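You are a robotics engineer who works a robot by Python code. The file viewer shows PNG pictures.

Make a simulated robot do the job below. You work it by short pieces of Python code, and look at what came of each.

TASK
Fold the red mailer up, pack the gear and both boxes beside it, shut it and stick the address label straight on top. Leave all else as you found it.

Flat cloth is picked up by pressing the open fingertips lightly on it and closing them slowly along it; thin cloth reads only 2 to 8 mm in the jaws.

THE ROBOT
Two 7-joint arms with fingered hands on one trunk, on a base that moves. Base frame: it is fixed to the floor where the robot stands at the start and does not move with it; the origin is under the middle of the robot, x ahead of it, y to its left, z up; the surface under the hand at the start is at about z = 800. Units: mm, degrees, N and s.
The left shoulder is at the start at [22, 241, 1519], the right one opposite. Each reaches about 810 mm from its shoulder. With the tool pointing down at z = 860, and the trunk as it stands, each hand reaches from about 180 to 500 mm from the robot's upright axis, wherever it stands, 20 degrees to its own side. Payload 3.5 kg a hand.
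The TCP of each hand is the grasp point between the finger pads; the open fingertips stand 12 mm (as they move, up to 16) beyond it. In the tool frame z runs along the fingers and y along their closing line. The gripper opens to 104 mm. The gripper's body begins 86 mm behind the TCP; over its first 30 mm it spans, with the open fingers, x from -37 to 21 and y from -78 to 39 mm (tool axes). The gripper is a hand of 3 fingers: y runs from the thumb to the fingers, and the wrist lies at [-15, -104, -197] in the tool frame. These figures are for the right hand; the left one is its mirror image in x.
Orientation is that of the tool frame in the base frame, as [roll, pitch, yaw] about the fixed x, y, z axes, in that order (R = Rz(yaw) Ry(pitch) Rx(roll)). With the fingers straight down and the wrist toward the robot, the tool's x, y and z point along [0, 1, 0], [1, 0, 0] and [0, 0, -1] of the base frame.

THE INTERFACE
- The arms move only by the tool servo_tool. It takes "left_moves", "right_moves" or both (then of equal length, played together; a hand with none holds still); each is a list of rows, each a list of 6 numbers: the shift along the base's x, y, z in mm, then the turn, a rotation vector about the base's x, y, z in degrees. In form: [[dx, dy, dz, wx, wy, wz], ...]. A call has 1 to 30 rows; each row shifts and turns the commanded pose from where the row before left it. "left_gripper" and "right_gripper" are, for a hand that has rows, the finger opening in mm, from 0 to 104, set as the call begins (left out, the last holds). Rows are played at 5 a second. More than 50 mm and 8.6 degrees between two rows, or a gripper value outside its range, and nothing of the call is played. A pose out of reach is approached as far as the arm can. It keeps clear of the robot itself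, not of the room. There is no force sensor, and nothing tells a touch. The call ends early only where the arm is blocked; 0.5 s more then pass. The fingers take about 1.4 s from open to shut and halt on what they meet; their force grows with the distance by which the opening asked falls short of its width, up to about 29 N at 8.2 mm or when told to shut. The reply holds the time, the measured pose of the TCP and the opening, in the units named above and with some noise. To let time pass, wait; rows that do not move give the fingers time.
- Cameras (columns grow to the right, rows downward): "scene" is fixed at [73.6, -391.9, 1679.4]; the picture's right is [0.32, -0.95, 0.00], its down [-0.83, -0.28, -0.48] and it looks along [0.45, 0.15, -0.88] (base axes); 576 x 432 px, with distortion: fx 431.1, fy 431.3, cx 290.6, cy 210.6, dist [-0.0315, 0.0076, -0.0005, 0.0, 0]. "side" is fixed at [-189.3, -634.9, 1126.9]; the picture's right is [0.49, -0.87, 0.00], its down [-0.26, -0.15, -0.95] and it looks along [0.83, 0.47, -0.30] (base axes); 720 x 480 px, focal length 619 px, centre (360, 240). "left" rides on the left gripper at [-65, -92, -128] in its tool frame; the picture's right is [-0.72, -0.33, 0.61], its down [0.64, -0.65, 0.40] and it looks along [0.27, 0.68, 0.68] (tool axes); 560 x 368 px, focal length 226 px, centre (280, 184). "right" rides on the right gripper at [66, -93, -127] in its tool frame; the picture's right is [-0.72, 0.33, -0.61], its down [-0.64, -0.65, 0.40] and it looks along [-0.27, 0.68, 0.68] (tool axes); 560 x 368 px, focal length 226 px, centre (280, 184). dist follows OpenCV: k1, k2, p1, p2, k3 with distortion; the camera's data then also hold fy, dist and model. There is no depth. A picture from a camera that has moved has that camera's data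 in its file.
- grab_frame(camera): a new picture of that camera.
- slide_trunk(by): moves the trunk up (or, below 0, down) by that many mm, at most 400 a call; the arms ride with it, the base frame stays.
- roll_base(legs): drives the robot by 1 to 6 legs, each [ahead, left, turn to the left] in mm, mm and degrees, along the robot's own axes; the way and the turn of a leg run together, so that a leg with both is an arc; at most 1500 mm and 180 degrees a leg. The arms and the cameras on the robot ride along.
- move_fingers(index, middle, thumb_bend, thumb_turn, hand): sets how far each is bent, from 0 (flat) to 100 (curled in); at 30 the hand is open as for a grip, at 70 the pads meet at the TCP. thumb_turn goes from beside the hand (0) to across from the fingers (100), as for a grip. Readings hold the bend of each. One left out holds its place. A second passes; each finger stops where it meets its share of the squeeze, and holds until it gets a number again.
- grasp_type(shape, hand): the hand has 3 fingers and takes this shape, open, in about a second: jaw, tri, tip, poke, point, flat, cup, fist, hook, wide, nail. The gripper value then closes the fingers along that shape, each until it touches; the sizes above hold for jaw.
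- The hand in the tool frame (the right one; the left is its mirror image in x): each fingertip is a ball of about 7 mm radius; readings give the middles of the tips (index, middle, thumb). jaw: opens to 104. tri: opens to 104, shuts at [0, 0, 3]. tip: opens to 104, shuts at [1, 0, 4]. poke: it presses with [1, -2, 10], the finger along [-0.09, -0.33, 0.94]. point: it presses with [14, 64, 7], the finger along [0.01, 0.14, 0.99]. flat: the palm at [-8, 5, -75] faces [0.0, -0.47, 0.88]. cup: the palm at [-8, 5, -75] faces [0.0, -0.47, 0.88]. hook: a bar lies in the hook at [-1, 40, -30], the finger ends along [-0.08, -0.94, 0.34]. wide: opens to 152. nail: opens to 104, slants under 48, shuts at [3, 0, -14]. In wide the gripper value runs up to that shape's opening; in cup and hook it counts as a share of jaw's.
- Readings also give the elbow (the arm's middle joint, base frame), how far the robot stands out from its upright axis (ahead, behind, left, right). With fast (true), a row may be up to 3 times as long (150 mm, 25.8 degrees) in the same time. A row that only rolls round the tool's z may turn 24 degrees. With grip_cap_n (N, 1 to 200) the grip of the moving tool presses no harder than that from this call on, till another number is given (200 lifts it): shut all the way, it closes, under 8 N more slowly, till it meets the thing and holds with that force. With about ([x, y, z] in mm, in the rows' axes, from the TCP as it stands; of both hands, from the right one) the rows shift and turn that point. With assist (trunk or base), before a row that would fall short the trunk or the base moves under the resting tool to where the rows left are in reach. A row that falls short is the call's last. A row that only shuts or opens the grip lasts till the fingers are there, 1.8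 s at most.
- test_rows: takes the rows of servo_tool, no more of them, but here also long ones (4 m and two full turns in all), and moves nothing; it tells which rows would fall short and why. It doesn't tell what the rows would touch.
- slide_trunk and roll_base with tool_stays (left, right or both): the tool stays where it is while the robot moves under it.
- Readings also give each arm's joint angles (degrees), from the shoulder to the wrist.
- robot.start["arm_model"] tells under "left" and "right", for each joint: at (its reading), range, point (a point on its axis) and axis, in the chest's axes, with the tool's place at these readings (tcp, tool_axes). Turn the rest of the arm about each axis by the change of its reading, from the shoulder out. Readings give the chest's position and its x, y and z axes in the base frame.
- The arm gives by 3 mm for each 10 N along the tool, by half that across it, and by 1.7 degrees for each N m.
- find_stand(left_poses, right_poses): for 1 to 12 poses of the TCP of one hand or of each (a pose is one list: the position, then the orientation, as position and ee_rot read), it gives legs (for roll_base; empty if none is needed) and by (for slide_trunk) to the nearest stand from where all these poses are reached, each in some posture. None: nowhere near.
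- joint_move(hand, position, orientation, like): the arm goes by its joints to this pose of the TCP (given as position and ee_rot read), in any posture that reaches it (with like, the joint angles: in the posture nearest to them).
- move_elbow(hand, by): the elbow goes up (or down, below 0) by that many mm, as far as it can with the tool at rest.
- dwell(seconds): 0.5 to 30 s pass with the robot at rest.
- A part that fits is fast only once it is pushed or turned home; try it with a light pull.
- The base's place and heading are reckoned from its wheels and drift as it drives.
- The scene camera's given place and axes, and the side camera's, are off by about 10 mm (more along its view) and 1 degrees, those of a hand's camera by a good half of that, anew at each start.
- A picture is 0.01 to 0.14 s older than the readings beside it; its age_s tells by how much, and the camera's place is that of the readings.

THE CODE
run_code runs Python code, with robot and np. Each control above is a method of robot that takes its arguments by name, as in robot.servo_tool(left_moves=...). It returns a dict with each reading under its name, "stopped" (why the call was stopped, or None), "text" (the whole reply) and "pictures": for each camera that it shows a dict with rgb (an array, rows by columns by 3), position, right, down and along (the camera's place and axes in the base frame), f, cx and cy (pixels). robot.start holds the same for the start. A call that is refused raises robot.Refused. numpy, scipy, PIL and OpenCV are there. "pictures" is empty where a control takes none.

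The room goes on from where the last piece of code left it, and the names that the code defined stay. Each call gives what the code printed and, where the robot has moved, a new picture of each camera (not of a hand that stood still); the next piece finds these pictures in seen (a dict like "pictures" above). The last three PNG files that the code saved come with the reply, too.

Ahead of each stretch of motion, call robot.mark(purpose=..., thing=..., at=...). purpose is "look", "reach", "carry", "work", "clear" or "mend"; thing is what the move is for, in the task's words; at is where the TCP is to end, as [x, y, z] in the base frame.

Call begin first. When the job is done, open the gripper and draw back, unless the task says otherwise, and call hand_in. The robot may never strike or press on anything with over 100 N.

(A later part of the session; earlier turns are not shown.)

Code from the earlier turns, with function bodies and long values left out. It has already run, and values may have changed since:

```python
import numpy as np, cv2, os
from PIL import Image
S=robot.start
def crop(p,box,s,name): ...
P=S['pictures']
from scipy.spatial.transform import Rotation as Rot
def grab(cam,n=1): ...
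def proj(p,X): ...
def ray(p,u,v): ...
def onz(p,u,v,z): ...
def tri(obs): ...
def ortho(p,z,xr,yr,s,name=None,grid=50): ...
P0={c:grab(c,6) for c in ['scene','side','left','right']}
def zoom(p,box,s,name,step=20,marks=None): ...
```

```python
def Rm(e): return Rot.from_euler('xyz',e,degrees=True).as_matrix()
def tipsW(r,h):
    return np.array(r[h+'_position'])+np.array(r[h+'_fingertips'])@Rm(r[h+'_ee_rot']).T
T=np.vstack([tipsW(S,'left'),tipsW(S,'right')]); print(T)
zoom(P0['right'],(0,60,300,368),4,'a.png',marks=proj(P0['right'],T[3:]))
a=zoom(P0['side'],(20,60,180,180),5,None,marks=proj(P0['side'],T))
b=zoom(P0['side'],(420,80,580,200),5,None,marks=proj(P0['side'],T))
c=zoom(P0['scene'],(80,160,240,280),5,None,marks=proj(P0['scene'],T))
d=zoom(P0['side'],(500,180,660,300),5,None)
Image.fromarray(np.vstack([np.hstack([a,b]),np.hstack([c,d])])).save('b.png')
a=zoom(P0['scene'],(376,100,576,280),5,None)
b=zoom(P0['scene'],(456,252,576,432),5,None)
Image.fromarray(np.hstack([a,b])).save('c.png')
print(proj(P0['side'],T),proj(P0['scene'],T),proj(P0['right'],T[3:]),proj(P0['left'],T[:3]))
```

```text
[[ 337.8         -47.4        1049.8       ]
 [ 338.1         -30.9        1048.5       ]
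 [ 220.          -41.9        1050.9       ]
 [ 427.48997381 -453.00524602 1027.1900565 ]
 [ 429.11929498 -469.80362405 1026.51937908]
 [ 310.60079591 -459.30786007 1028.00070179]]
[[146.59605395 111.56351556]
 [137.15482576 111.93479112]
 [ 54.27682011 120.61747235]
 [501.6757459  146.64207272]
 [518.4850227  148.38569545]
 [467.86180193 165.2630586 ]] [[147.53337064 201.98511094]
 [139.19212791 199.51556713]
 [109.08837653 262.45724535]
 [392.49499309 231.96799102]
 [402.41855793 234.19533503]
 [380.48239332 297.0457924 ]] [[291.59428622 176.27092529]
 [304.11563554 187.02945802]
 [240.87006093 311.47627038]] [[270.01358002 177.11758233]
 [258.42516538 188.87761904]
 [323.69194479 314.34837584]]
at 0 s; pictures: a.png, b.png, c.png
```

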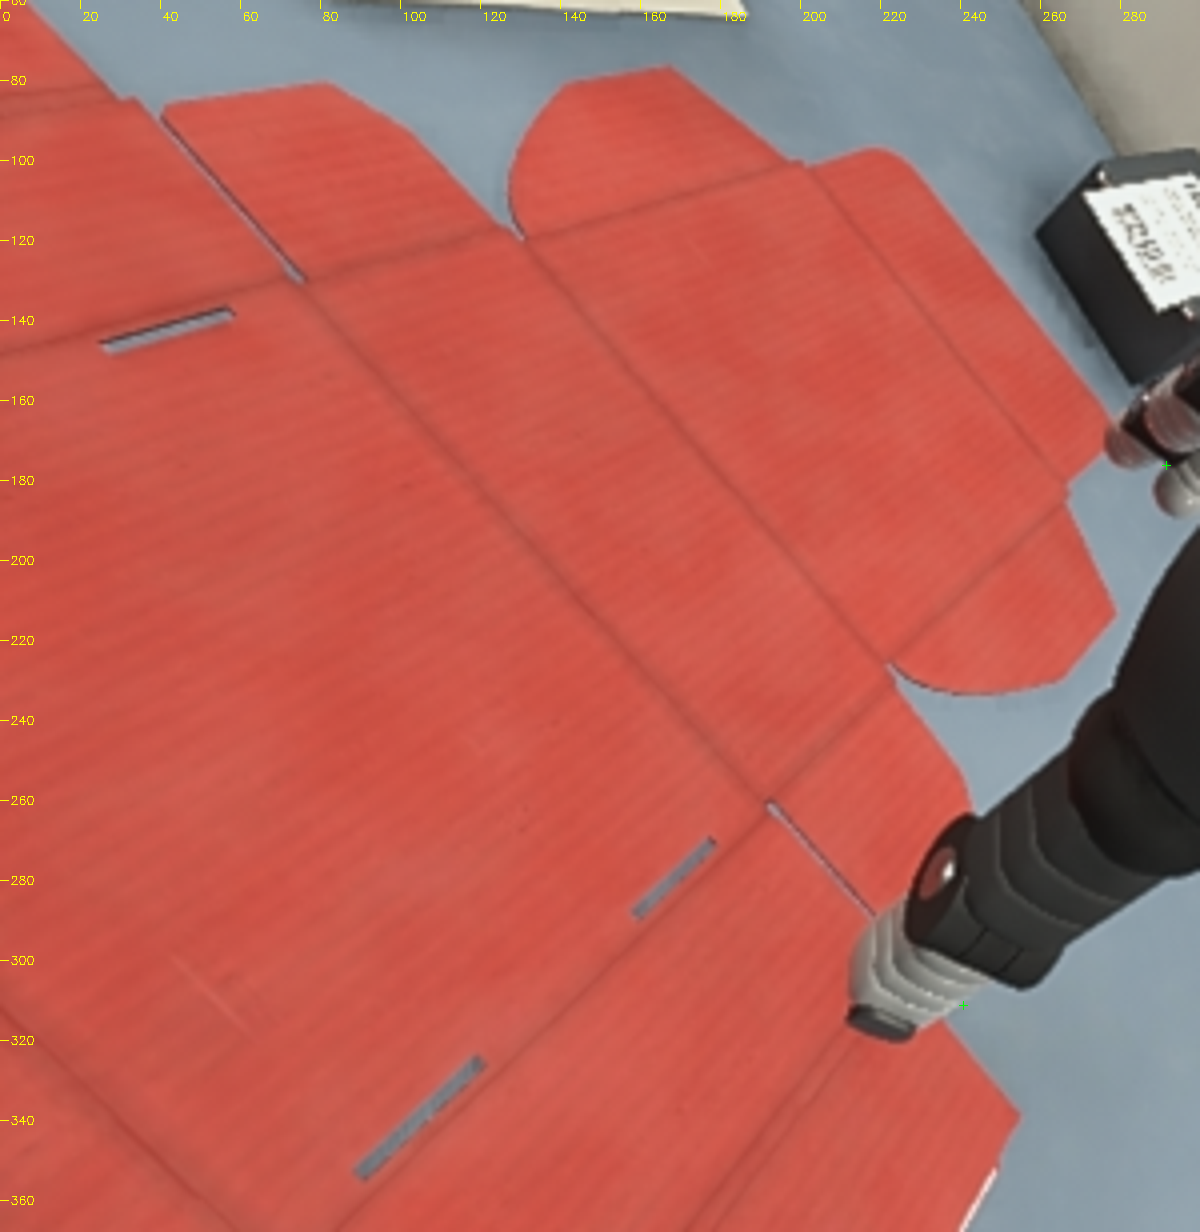

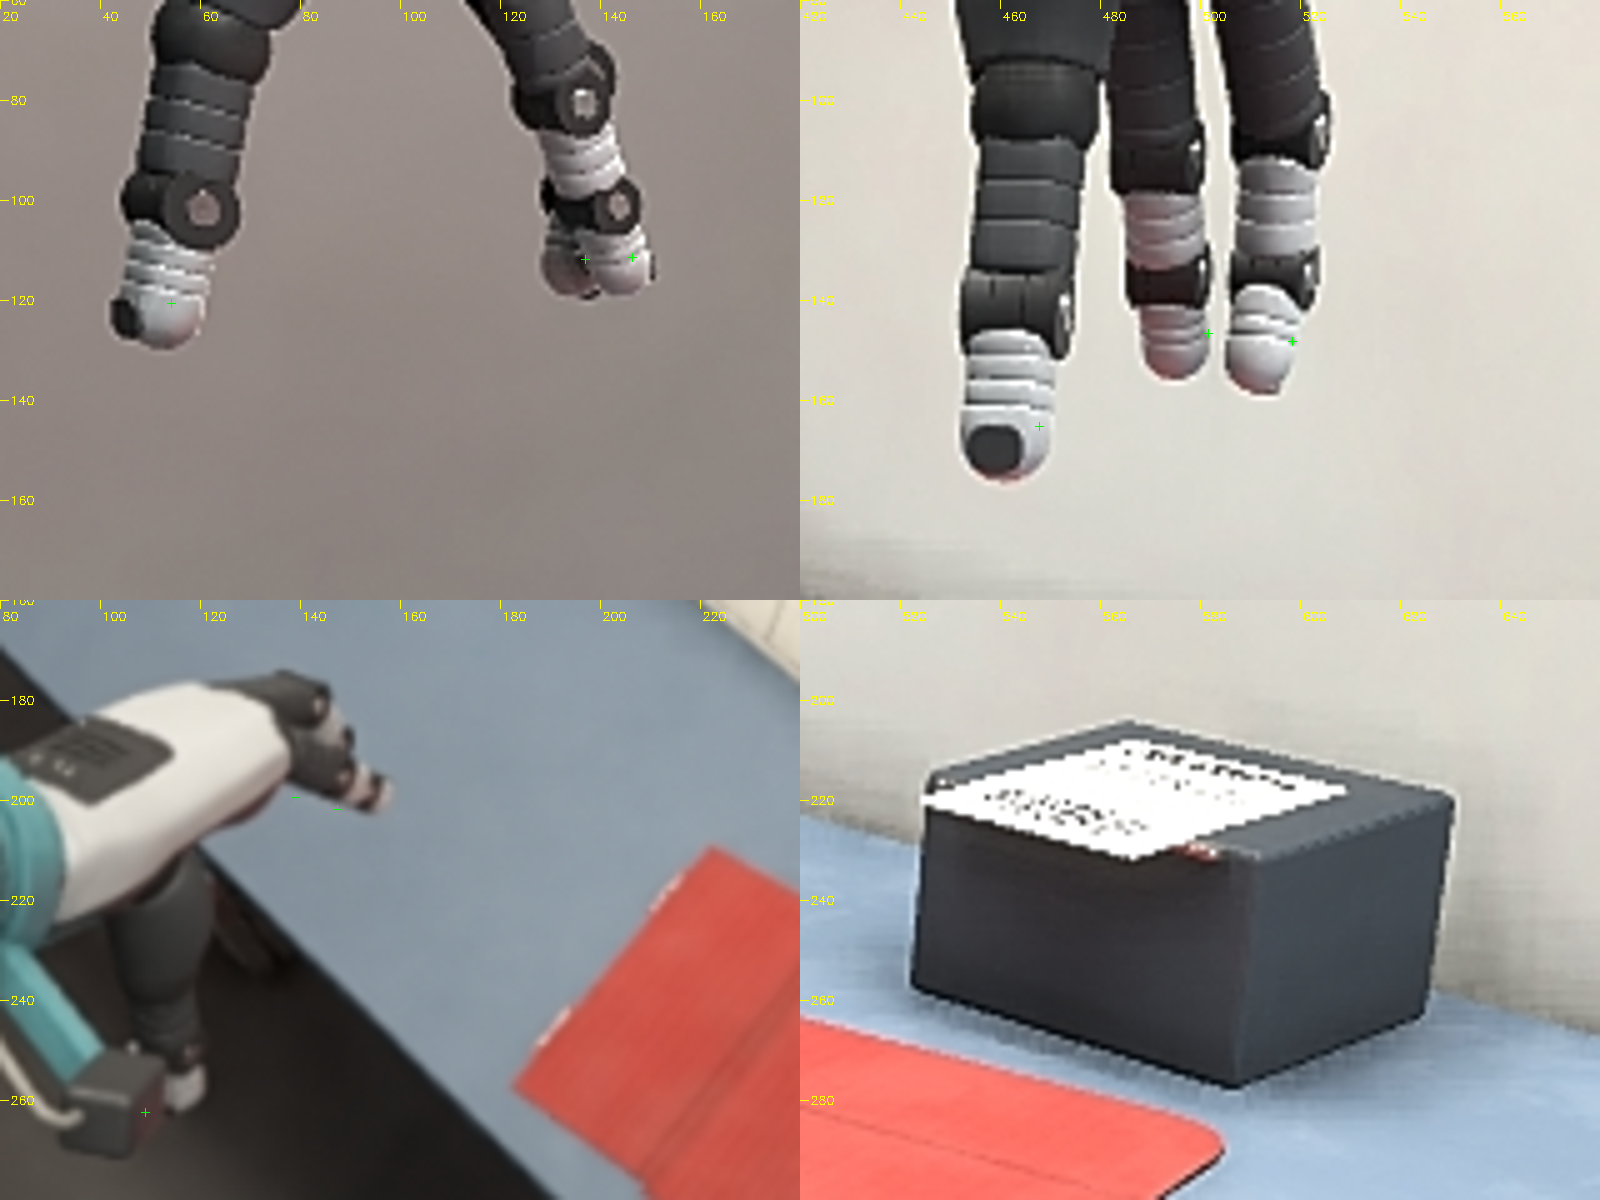

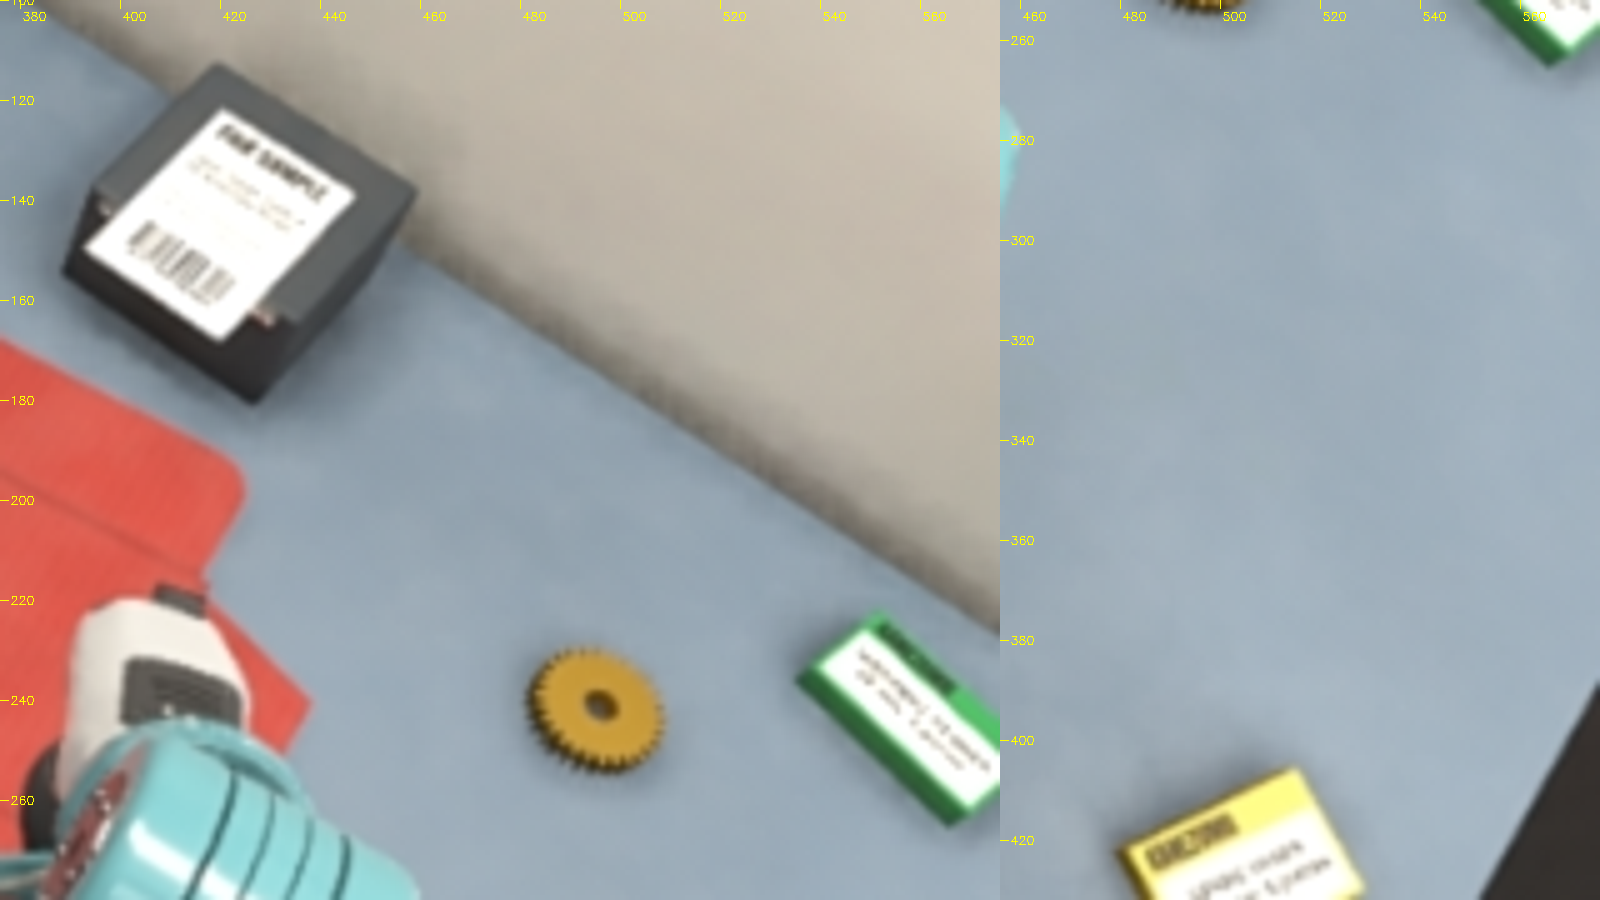

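```python
from scipy.optimize import least_squares
OBS={'scene':dict(IWLb=(222.5,209.25),IWLf=(182.5,257),sLB=(271.25,254.25),sLF=(249.5,284.5),sRB=(365.75,312),sRF=(346.25,346.25),dL=(305,168),dR=(438.5,240.5),IWRb=(442.5,341.25),eLB=(267,206.5),eLF=(193.25,300.75),fwL=(216.5,327),fwR=(319.5,397.25),card=(311.75,145.5),bLB=(280,240.5),bLF=(237.25,298.25),bRF=(338.25,365),hL=(300.5,217)),
'side':dict(IWLb=(247.7,276.3),IWLf=(159,306),sLB=(306.7,313),sLF=(255.3,334.3),sRB=(466,378.3),sRF=(416.7,412),dL=(388.7,258),dR=(613,323),IWRb=(638,428),eLB=(317.3,279),eLF=(148,340.3),fwL=(169.7,368.7),fwR=(337,473),card=(404,245),bLB=(327.3,303.3),bLF=(226.3,345),bRF=(394,432.3),bRB=(489.7,366),hL=(369,289.7),hR=(517,340.3)),
'left':dict(IWLb=(341,176.5),IWLf=(368.25,243.25),sLB=(432.75,143.75),sLF=(465.25,182.75),dL=(352,92),eLB=(367.5,133.75),eLF=(444.5,265.25),fwL=(523.75,260.75),card=(335.75,83),bLB=(418,130.25),bLF=(480,206.5),hL=(403.25,103.5),hR=(553.25,10.5)),
'right':dict(sLB=(41.75,142.5),sRB=(168.25,279.75),sRF=(104.75,339.5),dL=(167.75,76.5),dR=(279.25,213.25),IWRb=(255.5,339),eLB=(82,80.5),card=(186.75,63.75),bLB=(76,130.5),bRB=(191.75,260.5),hL=(131,119.75),hR=(222,225.5))}
zoom(P0['left'],(230,140,360,340),5,'a.png',marks=proj(P0['left'],T[:3]))
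zoom(P0['right'],(200,140,330,340),5,'b.png',marks=proj(P0['right'],T[3:]))
KN=[('side',T[2],(52.3,122.5),1),('side',T[0],(144.6,113.4),1),('side',T[1],(134,113.6),1),('side',T[5],(461,168),1),('side',T[3],(494.8,149.4),1),('side',T[4],(511.4,152.2),1),
('scene',T[0],(155.5,199.4),1.2),('scene',T[2],(117,257.6),1.5),('right',T[3],(282,171.3),1.5),('right',T[4],(295,182.5),1.5),('right',T[5],(222.5,307.5),3)]
names=sorted({k for o in OBS.values() for k in o}); cams=list(OBS)
def adj(p,c):
    q=dict(p); A=np.stack([p['right'],p['down'],p['along']],1)
    q['position']=p['position']+A@c[:3]; B=A@Rot.from_rotvec(np.radians(c[3:])).as_matrix()
    q['right'],q['down'],q['along']=B.T; return q
def res(x):
    r=[]; C={c:adj(P0[c],x[6*i:6*i+6]) for i,c in enumerate(cams)}
    z=x[24]; XY=x[25:].reshape(-1,2)
    for c in cams:
        for k,uv in OBS[c].items(): r+=list((proj(C[c],[*XY[names.index(k)],z])[0]-uv)/0.5)
    for c,X,uv,s in KN: r+=list((proj(C[c],X)[0]-uv)/s)
    for i,c in enumerate(cams):
        k=1 if i<2 else .6
        r+=list(x[6*i:6*i+3]/(10*k))+list(x[6*i+3:6*i+6]/(1*k))
    return np.array(r)
x0=np.r_[np.zeros(24),802,np.array([onz(P0['side'],*OBS['side'][k],802)[:2] for k in names]).ravel()]
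so=least_squares(res,x0); x=so.x
cov=np.linalg.inv(so.jac.T@so.jac); sd=np.sqrt(np.diag(cov))
np.set_printoptions(precision=2,suppress=True,linewidth=160)
print(x[:24].reshape(4,6),x[24],sd[24],np.sqrt(np.mean(so.fun**2)))
PT={k:x[25:].reshape(-1,2)[i] for i,k in enumerate(names)}
for k in PT: print(k,PT[k])
print(sd[25:31]); print(so.fun[-46:-24])
CAL={c:x[6*i:6*i+6].copy() for i,c in enumerate(cams)}
```

```text
[[ -8.48  -0.06 -15.7    0.12   0.1   -1.36]
 [  0.26  -0.42  -7.93   0.09   0.44  -0.2 ]
 [ -1.03   2.1   -3.91   0.16  -0.54  -0.53]
 [  9.92   4.2    0.57   0.09  -0.29  -0.21]] 800.8991602418993 1.0890077723127949 0.4961070714864479
IWLb [476.41 -78.05]
IWLf [333.68 -45.19]
IWRb [ 349.   -626.57]
bLB [ 448.85 -233.98]
bLF [ 290.37 -196.63]
bRB [ 392.37 -474.4 ]
bRF [ 233.54 -437.7 ]
card [ 727.05 -216.66]
dL [ 654.88 -222.98]
dR [ 572.79 -575.19]
eLB [ 519.35 -173.75]
eLF [ 253.32 -111.4 ]
fwL [ 218.72 -180.25]
fwR [ 162.5  -421.44]
hL [ 519.98 -258.78]
hR [ 467.77 -483.55]
sLB [ 409.01 -228.06]
sLF [ 327.3  -209.42]
sRB [ 354.6  -461.48]
sRF [ 272.74 -442.34]
[2.19 1.64 1.63 1.7  1.68 0.95]
[ 0.02 -0.53 -0.79 -0.19  0.4  -0.09  0.27  0.32  0.12  0.47  0.02 -0.52 -0.52  0.38 -0.4   0.37  0.02  0.48 -0.1   0.33  0.51 -0.92]
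at 0 s; pictures: a.png, b.png
```

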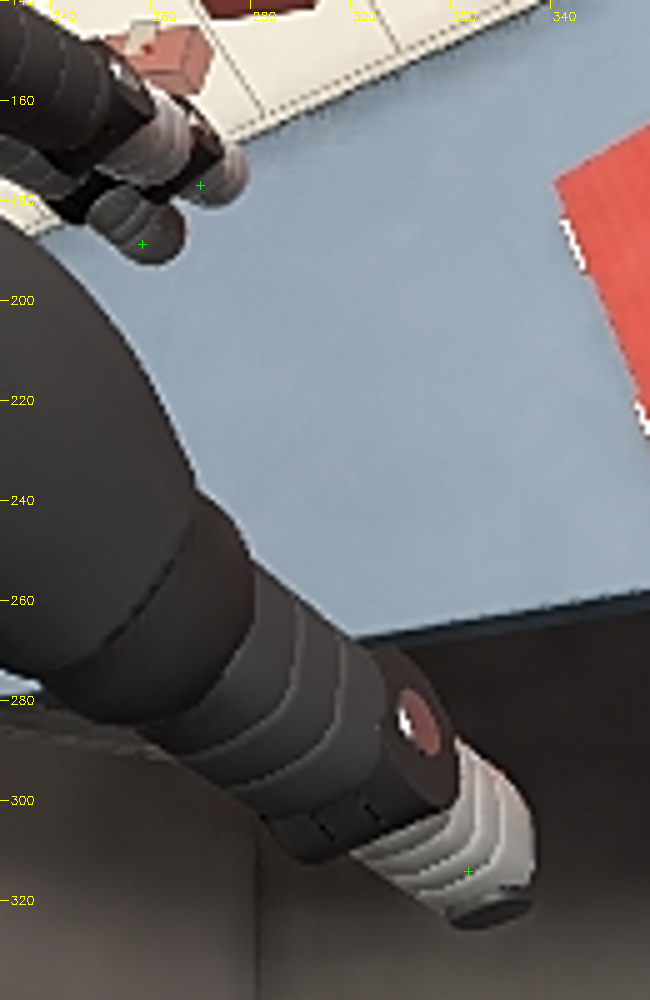

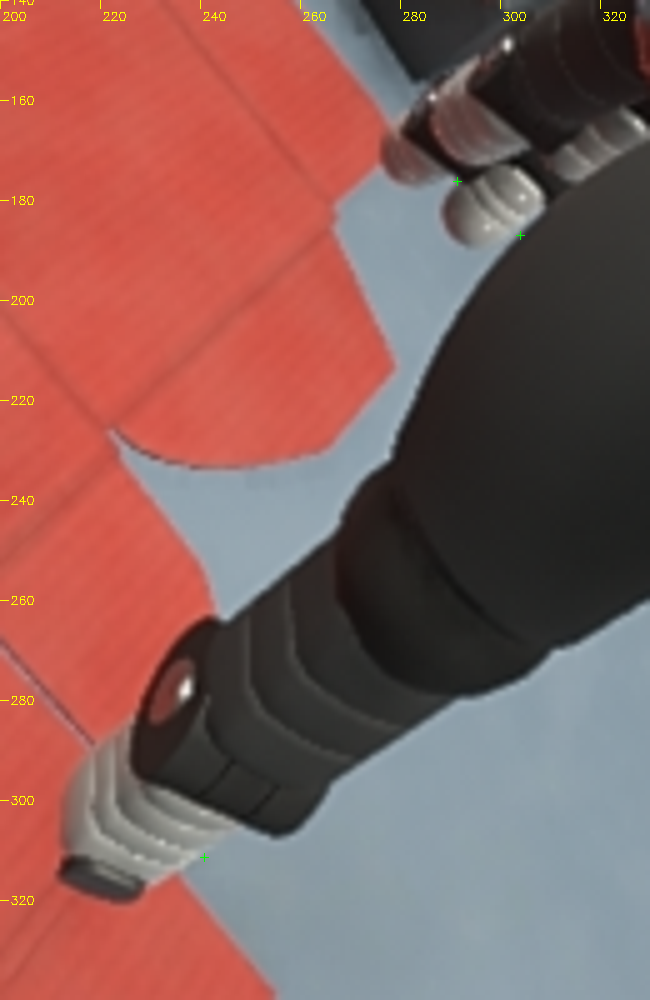

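```python
def cal(p,c): return adj(p,CAL[c])
def G(cam,n=3): return cal(grab(cam,n),cam)
C0={c:cal(P0[c],c) for c in cams}
BC=np.array([341.2,-335.6,0]); BA=-13.2
def Rz(a): return Rot.from_euler('z',a,degrees=True).as_matrix()
def toW(q): return np.array(q,float)@Rz(BA).T+BC
def toB(X): return (np.array(X,float)-BC)@Rz(BA)
def inB(p):
    q=dict(p); q['position']=toB(p['position'])
    for k in ['right','down','along']: q[k]=p[k]@Rz(BA)
    return q
ortho(inB(C0['side']),801.5,(-190,400),(-310,310),2,'a.png',grid=20)
ortho(inB(C0['scene']),801.5,(-300,620),(-700,600),1.2,'b.png',grid=50)
ortho(inB(C0['left']),801.5,(-190,400),(-310,310),2,'c.png',grid=20)
for k in PT: print(k,toB([*PT[k],801]))
```

```text
IWLb [ 72.83 281.62 801.  ]
IWLf [-73.64 281.02 801.  ]
IWRb [  74.04 -281.5   801.  ]
bLB [ 81.6  123.52 801.  ]
bLF [-81.22 123.69 801.  ]
bRB [  81.51 -123.44  801.  ]
bRF [ -81.5  -123.98  801.  ]
card [348.5 203.9 801. ]
dL [279.67 181.27 801.  ]
dR [ 280.18 -180.37  801.  ]
eLB [136.49 198.26 801.  ]
eLF [-136.76  198.21  801.  ]
fwL [-154.72  123.28  801.  ]
fwR [-154.37 -124.38  801.  ]
hL [156.51 115.62 801.  ]
hR [ 157.01 -115.14  801.  ]
sLB [ 41.47 120.18 801.  ]
sLF [-42.35 119.67 801.  ]
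sRB [  41.79 -119.49  801.  ]
sRF [ -42.28 -119.55  801.  ]
at 0 s; pictures: a.png, b.png, c.png
```

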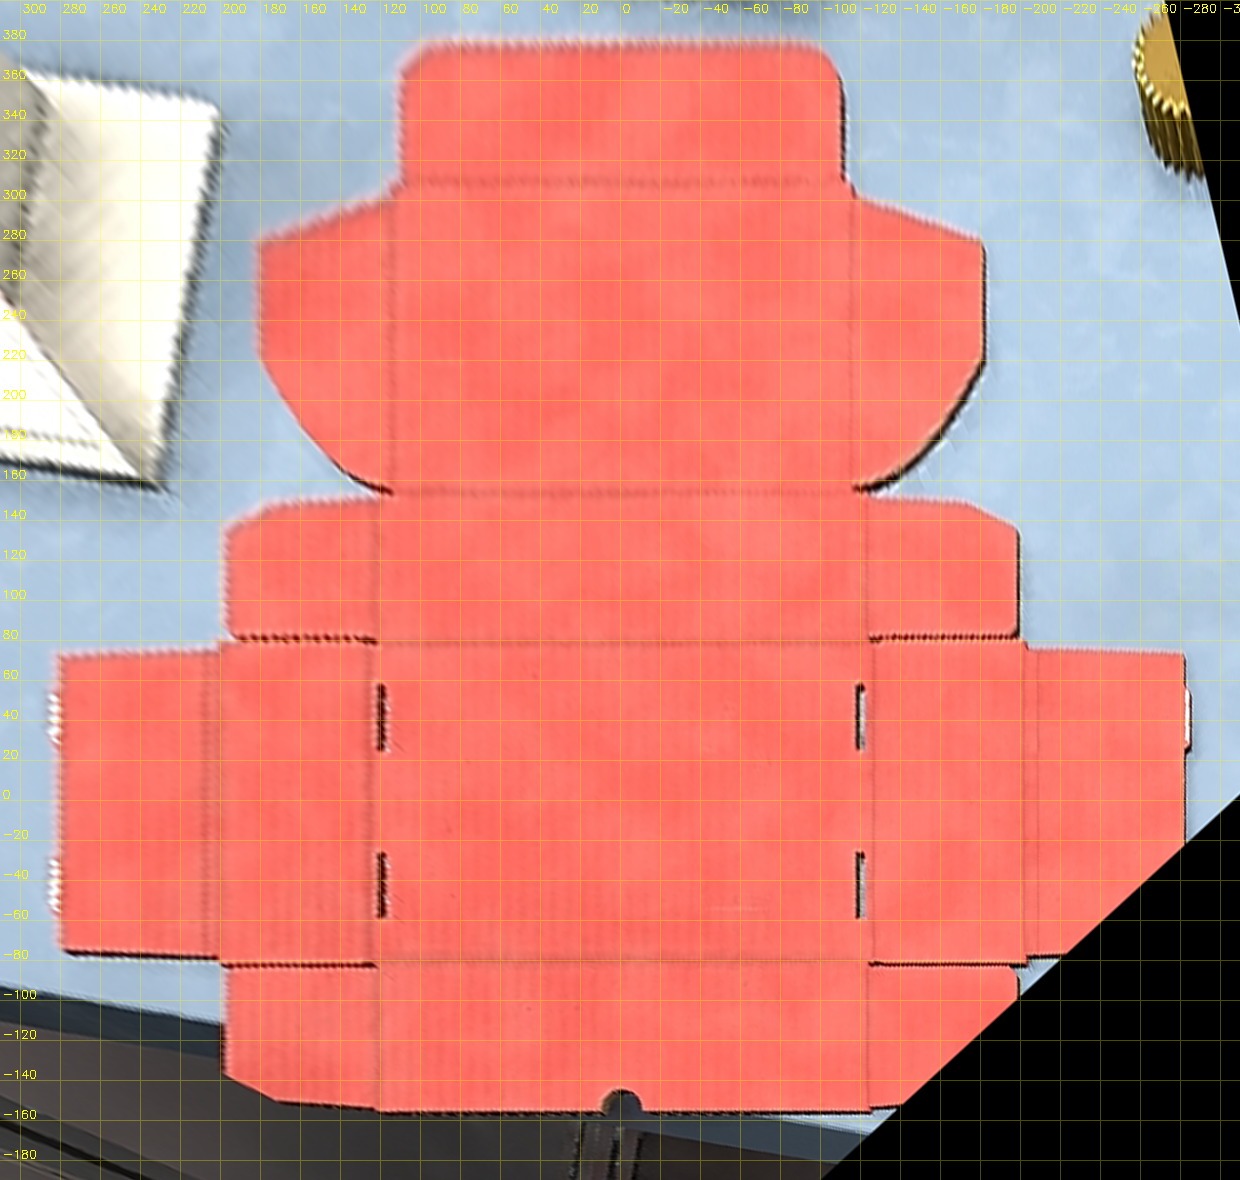

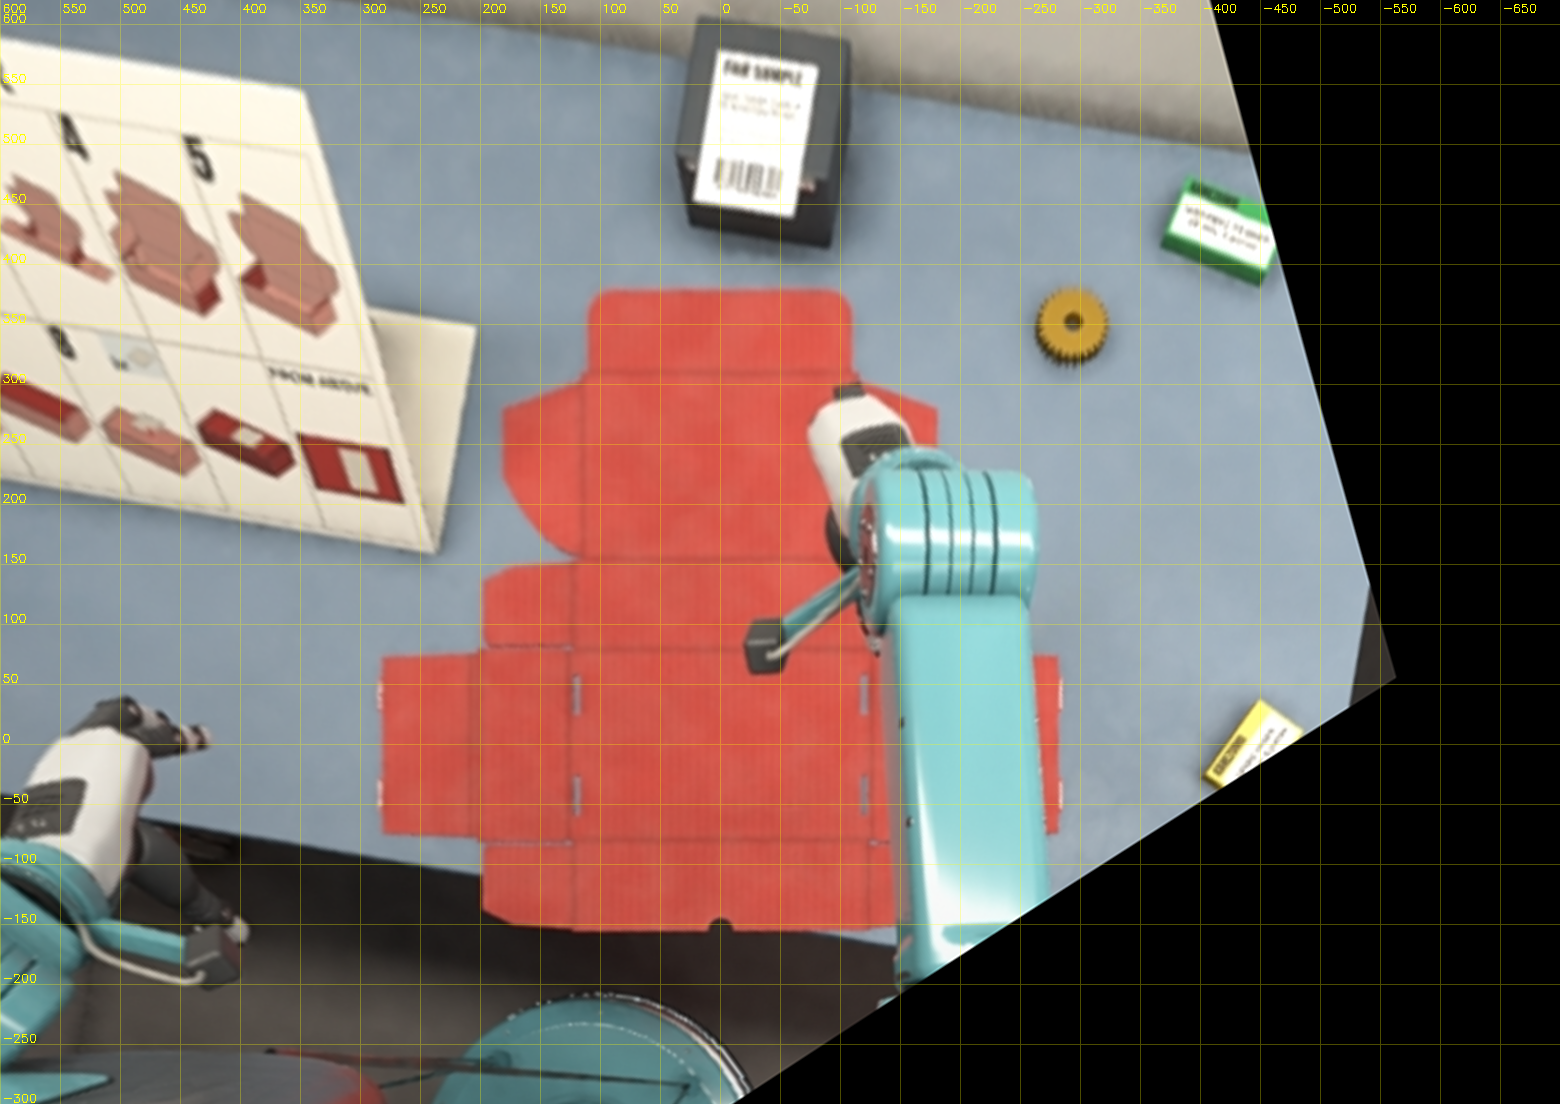

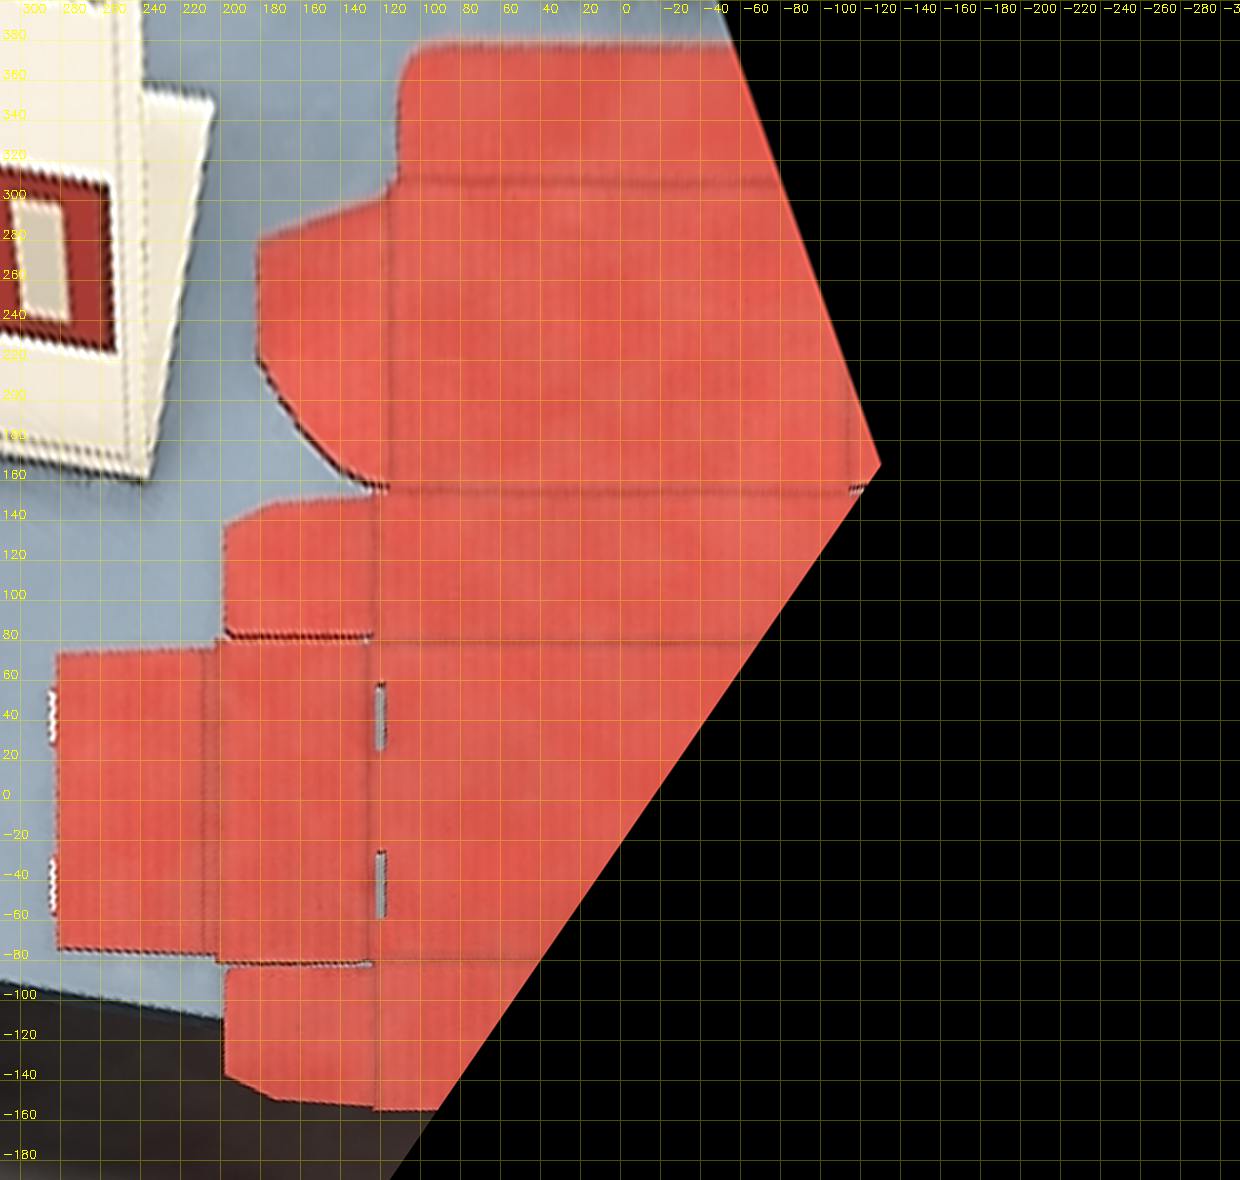

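```python
AM=S['arm_model']
def fk(h,q,full=False):
    m=AM[h]; R=np.eye(3); t=np.zeros(3); pts=[]; axs=[]
    for i in range(7):
        p=np.array(m['point'][i]); a=np.array(m['axis'][i]); a=a/np.linalg.norm(a)
        pts.append(R@p+t); axs.append(R@a)
        Ri=Rot.from_rotvec(a*np.radians(q[i]-m['at'][i])).as_matrix()
        t=R@(p-Ri@p)+t; R=R@Ri
    P=R@np.array(m['tcp'])+t; Rt=R@np.array(m['tool_axes']).T
    return (P,Rt,np.array(pts),np.array(axs)) if full else (P,Rt)
def ik(h,P,R,q0,it=80):
    q=np.array(q0,float); rg=np.array(AM[h]['range']); mid=rg.mean(1)
    for k in range(it):
        p,r,pts,axs=fk(h,q,True)
        e=np.r_[P-p,200*Rot.from_matrix(R@r.T).as_rotvec()]
        if np.linalg.norm(e)<.3: break
        J=np.vstack([np.cross(axs,p-pts).T,200*axs.T])
        dq=np.degrees(J.T@np.linalg.solve(J@J.T+100*np.eye(6),e)); dq*=min(1,15/np.abs(dq).max())
        q=np.clip(q+dq,rg[:,0]+2,rg[:,1]-2)
    return q,np.linalg.norm(e)
def Rx(a): return Rot.from_euler('x',a,degrees=True).as_matrix()
def Ry(a): return Rot.from_euler('y',a,degrees=True).as_matrix()
R0=np.array([[0,1,0],[1,0,0],[0,0,-1.]]).T
def ori(yaw=0,tilt=0,roll=0):
    # in the blank frame: tilt>0 swings the fingers forward (towards tool y); roll>0 swings them to the hand's left
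    return Rz(yaw)@Ry(-tilt)@Rx(roll)@R0
def eul(R): return Rot.from_matrix(R).as_euler('xyz',degrees=True)
def poseW(p,R): return [*map(float,toW([p[0],p[1],p[2]+801])),*map(float,eul(Rz(BA)@R))]
KL=[([-101,80,33],ori(-10,45)),([-80,30,45],ori(0,0)),([0,290,10],ori(-80,10)),([0,100,60],ori(-90,0)),([-10,40,10],ori(-45,0))]
KR=[([20,-50,10],ori(60,0)),([165,-190,40],ori(80,30)),([0,-290,10],ori(80,10)),([0,-100,60],ori(90,0)),([60,-190,80],ori(90,30))]
print(robot.find_stand(left_poses=[poseW(*k) for k in KL],right_poses=[poseW(*k) for k in KR]))
for u0 in (-400,-440):
  for hz in (1400,1320):
    print('stand',u0,hz)
    for h,K in (('left',KL),('right',KR)):
        q0=[0,30,10,90,-40 if h=='left' else 40,-50,0]
        for p,R in K:
            q,e=ik(h,np.array(p)+[-u0,0,801-hz],R,q0)
            print(h,p,np.round(q),round(e,1),np.round(fk(h,q,True)[2][3]+[u0,0,hz-801]))
print(toB([0,0,0]))
```

```text
{'stopped': None, 'text': 'legs: [[-75.0, -300.0, 0.0]]\nby: -300.0', 'legs': [[-75.0, -300.0, 0.0]], 'by': -300.0, 'pictures': {}}
stand -400 1400
left [-101, 80, 33] [-24. -21.  11.  66. -40.  43.  11.] 0.3 [-469.  138.  328.]
left [-80, 30, 45] [-17. -17. -20.  90. -37. -45.  27.] 0.3 [-436.  143.  318.]
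left [0, 290, 10] [  37.   22.  -40.   11.  107.  -68. -128.] 2.1 [-188.  337.  385.]
left [0, 100, 60] [ 26.  16. -40.  64.  66. -64. -77.] 0.2 [-230.  308.  345.]
left [-10, 40, 10] [  8.   2. -28.  69.  23. -42. -29.] 0.1 [-311.  237.  304.]
right [20, -50, 10] [ 22.   7. -38.  55.  49. -41. -49.] 0.0 [-247. -258.  327.]
right [165, -190, 40] [  41.   11.  -15.   19.   92.  -71. -119.] 104.7 [-165. -293.  392.]
right [0, -290, 10] [  37.   20.  -20.   11.   87.  -70. -128.] 2.0 [-188. -337.  385.]
right [0, -100, 60] [ 27.  17. -41.  64.  67. -64. -77.] 0.0 [-229. -309.  345.]
right [60, -190, 80] [  45.   14.  -21.    7.   94.  -84. -130.] 32.6 [-151. -302.  410.]
stand -400 1320
left [-101, 80, 33] [-37. -19.  -1.  93. -42.  27.  19.] 0.0 [-527.  141.  273.]
left [-80, 30, 45] [-19. -17. -25. 107. -35. -60.  20.] 0.0 [-448.  139.  242.]
left [0, 290, 10] [ 23.  39. -34.  59. 100. -66. -98.] 0.1 [-263.  419.  304.]
left [0, 100, 60] [ 25.  20. -35.  82.  63. -76. -64.] 0.0 [-236.  328.  267.]
left [-10, 40, 10] [  5.   1. -24.  90.  18. -59. -25.] 0.0 [-330.  235.  220.]
right [20, -50, 10] [ 19.  12. -37.  78.  41. -56. -35.] 0.0 [-260. -286.  245.]
right [165, -190, 40] [  47.   14.  -17.   19.   93.  -76. -114.] 61.3 [-147. -305.  336.]
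right [0, -290, 10] [ 19.  33. -19.  59.  88. -74. -97.] 0.0 [-269. -398.  285.]
right [0, -100, 60] [ 27.  22. -40.  82.  66. -72. -63.] 0.1 [-230. -339.  275.]
right [60, -190, 80] [  40.   20.  -21.   32.   97.  -88. -111.] 0.0 [-175. -334.  317.]
stand -440 1400
left [-101, 80, 33] [-18. -21.  13.  63. -41.  40.  12.] 0.3 [-480.  138.  320.]
left [-80, 30, 45] [ -9. -18. -18.  84. -35. -46.  26.] 0.2 [-438.  141.  313.]
left [0, 290, 10] [  43.   18.  -38.    4.  103.  -69. -129.] 27.9 [-205.  318.  401.]
left [0, 100, 60] [ 34.  11. -38.  47.  68. -64. -85.] 0.1 [-233.  279.  364.]
left [-10, 40, 10] [ 16.  -0. -27.  58.  27. -39. -33.] 0.2 [-310.  225.  317.]
right [20, -50, 10] [ 31.   1. -37.  37.  57. -39. -61.] 0.0 [-244. -230.  353.]
right [165, -190, 40] [  48.    8.  -15.    7.   93.  -69. -124.] 130.5 [-179. -277.  420.]
right [0, -290, 10] [  35.   21.  -22.   20.   86.  -70. -120.] 27.4 [-233. -338.  381.]
right [0, -100, 60] [ 35.  11. -40.  47.  70. -64. -85.] 0.0 [-232. -280.  365.]
right [60, -190, 80] [  41.   15.  -20.   21.   92.  -82. -121.] 57.0 [-206. -310.  396.]
stand -440 1320
left [-101, 80, 33] [-30. -18.  -2.  91. -41.  22.  20.] 0.1 [-539.  148.  256.]
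left [-80, 30, 45] [-11. -18. -22. 101. -33. -61.  19.] 0.2 [-449.  136.  236.]
left [0, 290, 10] [  33.   32.  -34.   43.   98.  -71. -103.] 0.0 [-256.  388.  311.]
left [0, 100, 60] [ 32.  16. -34.  70.  64. -76. -70.] 0.1 [-244.  307.  282.]
left [-10, 40, 10] [ 12.  -0. -22.  80.  20. -58. -28.] 0.0 [-333.  227.  229.]
right [20, -50, 10] [ 27.   9. -37.  67.  45. -54. -39.] 0.1 [-265. -272.  261.]
right [165, -190, 40] [  53.   11.  -18.    8.   93.  -73. -118.] 85.6 [-165. -289.  363.]
right [0, -290, 10] [  31.   29.  -21.   43.   86.  -75. -103.] 0.3 [-259. -375.  300.]
right [0, -100, 60] [ 34.  18. -40.  70.  68. -73. -68.] 0.2 [-239. -318.  289.]
right [60, -190, 80] [  46.   18.  -23.   25.   96.  -86. -113.] 17.0 [-193. -323.  336.]
[-408.82  248.82    0.  ]
at 0 s; pictures: scene, side
```

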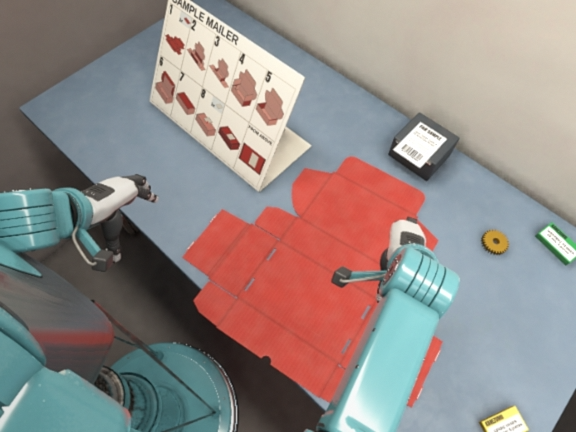

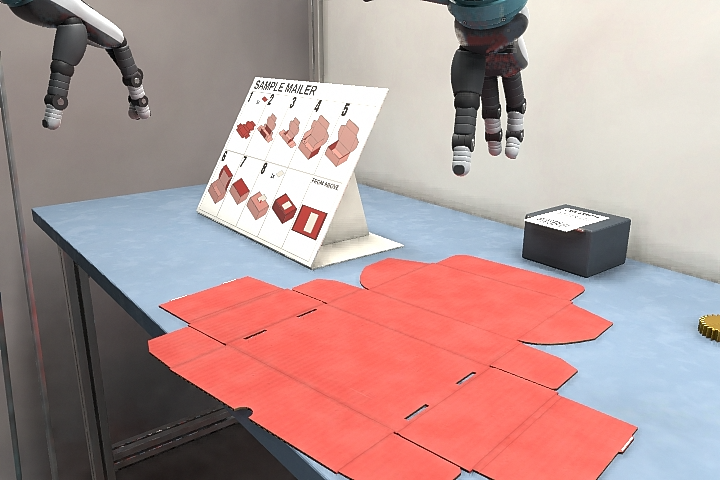

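```python
def circ(r,z,c=(0,0)): 
    a=np.radians(np.arange(0,360,10)); return np.c_[c[0]+r*np.cos(a),c[1]+r*np.sin(a),np.full(len(a),z)]
g=dict(C0['scene']); g['rgb']=np.clip((g['rgb']/255.)**.6*255,0,255).astype(np.uint8)
mk=np.vstack([proj(g,circ(240,200)),proj(g,[[0,0,z] for z in range(200,1500,100)])])
zoom(g,(0,180,300,432),4.5,'a.png',marks=mk)
print(proj(g,[[0,0,z] for z in range(200,1500,100)]))
g=dict(C0['left']); g['rgb']=np.clip((g['rgb']/255.)**.6*255,0,255).astype(np.uint8)
zoom(g,(0,0,560,368),2.5,'b.png',marks=proj(g,circ(240,200)))
for v in ([[165,-190,40],ori(80,30)],[[345,-290,10],ori(0,0)],[[425,-20,70],ori(0,30)]):
    print(robot.find_stand(right_poses=[poseW(*v)])['text'])
```

```text
[[ 161.77  419.1 ]
 [ 153.21  417.24]
 [ 143.37  415.1 ]
 [ 131.94  412.6 ]
 [ 118.5   409.64]
 [ 102.48  406.11]
 [  83.04  401.79]
 [  58.98  396.42]
 [  28.43  389.56]
 [ -11.61  380.5 ]
 [ -66.41  368.02]
 [-146.12  349.84]
 [-274.41  321.27]]
legs: [[75.0, -150.0, 0.0]]
by: -400.0
legs: [[75.0, -150.0, 0.0]]
by: -400.0
legs: []
by: -500.0
at 0 s; pictures: scene, side, a.png, b.png
```

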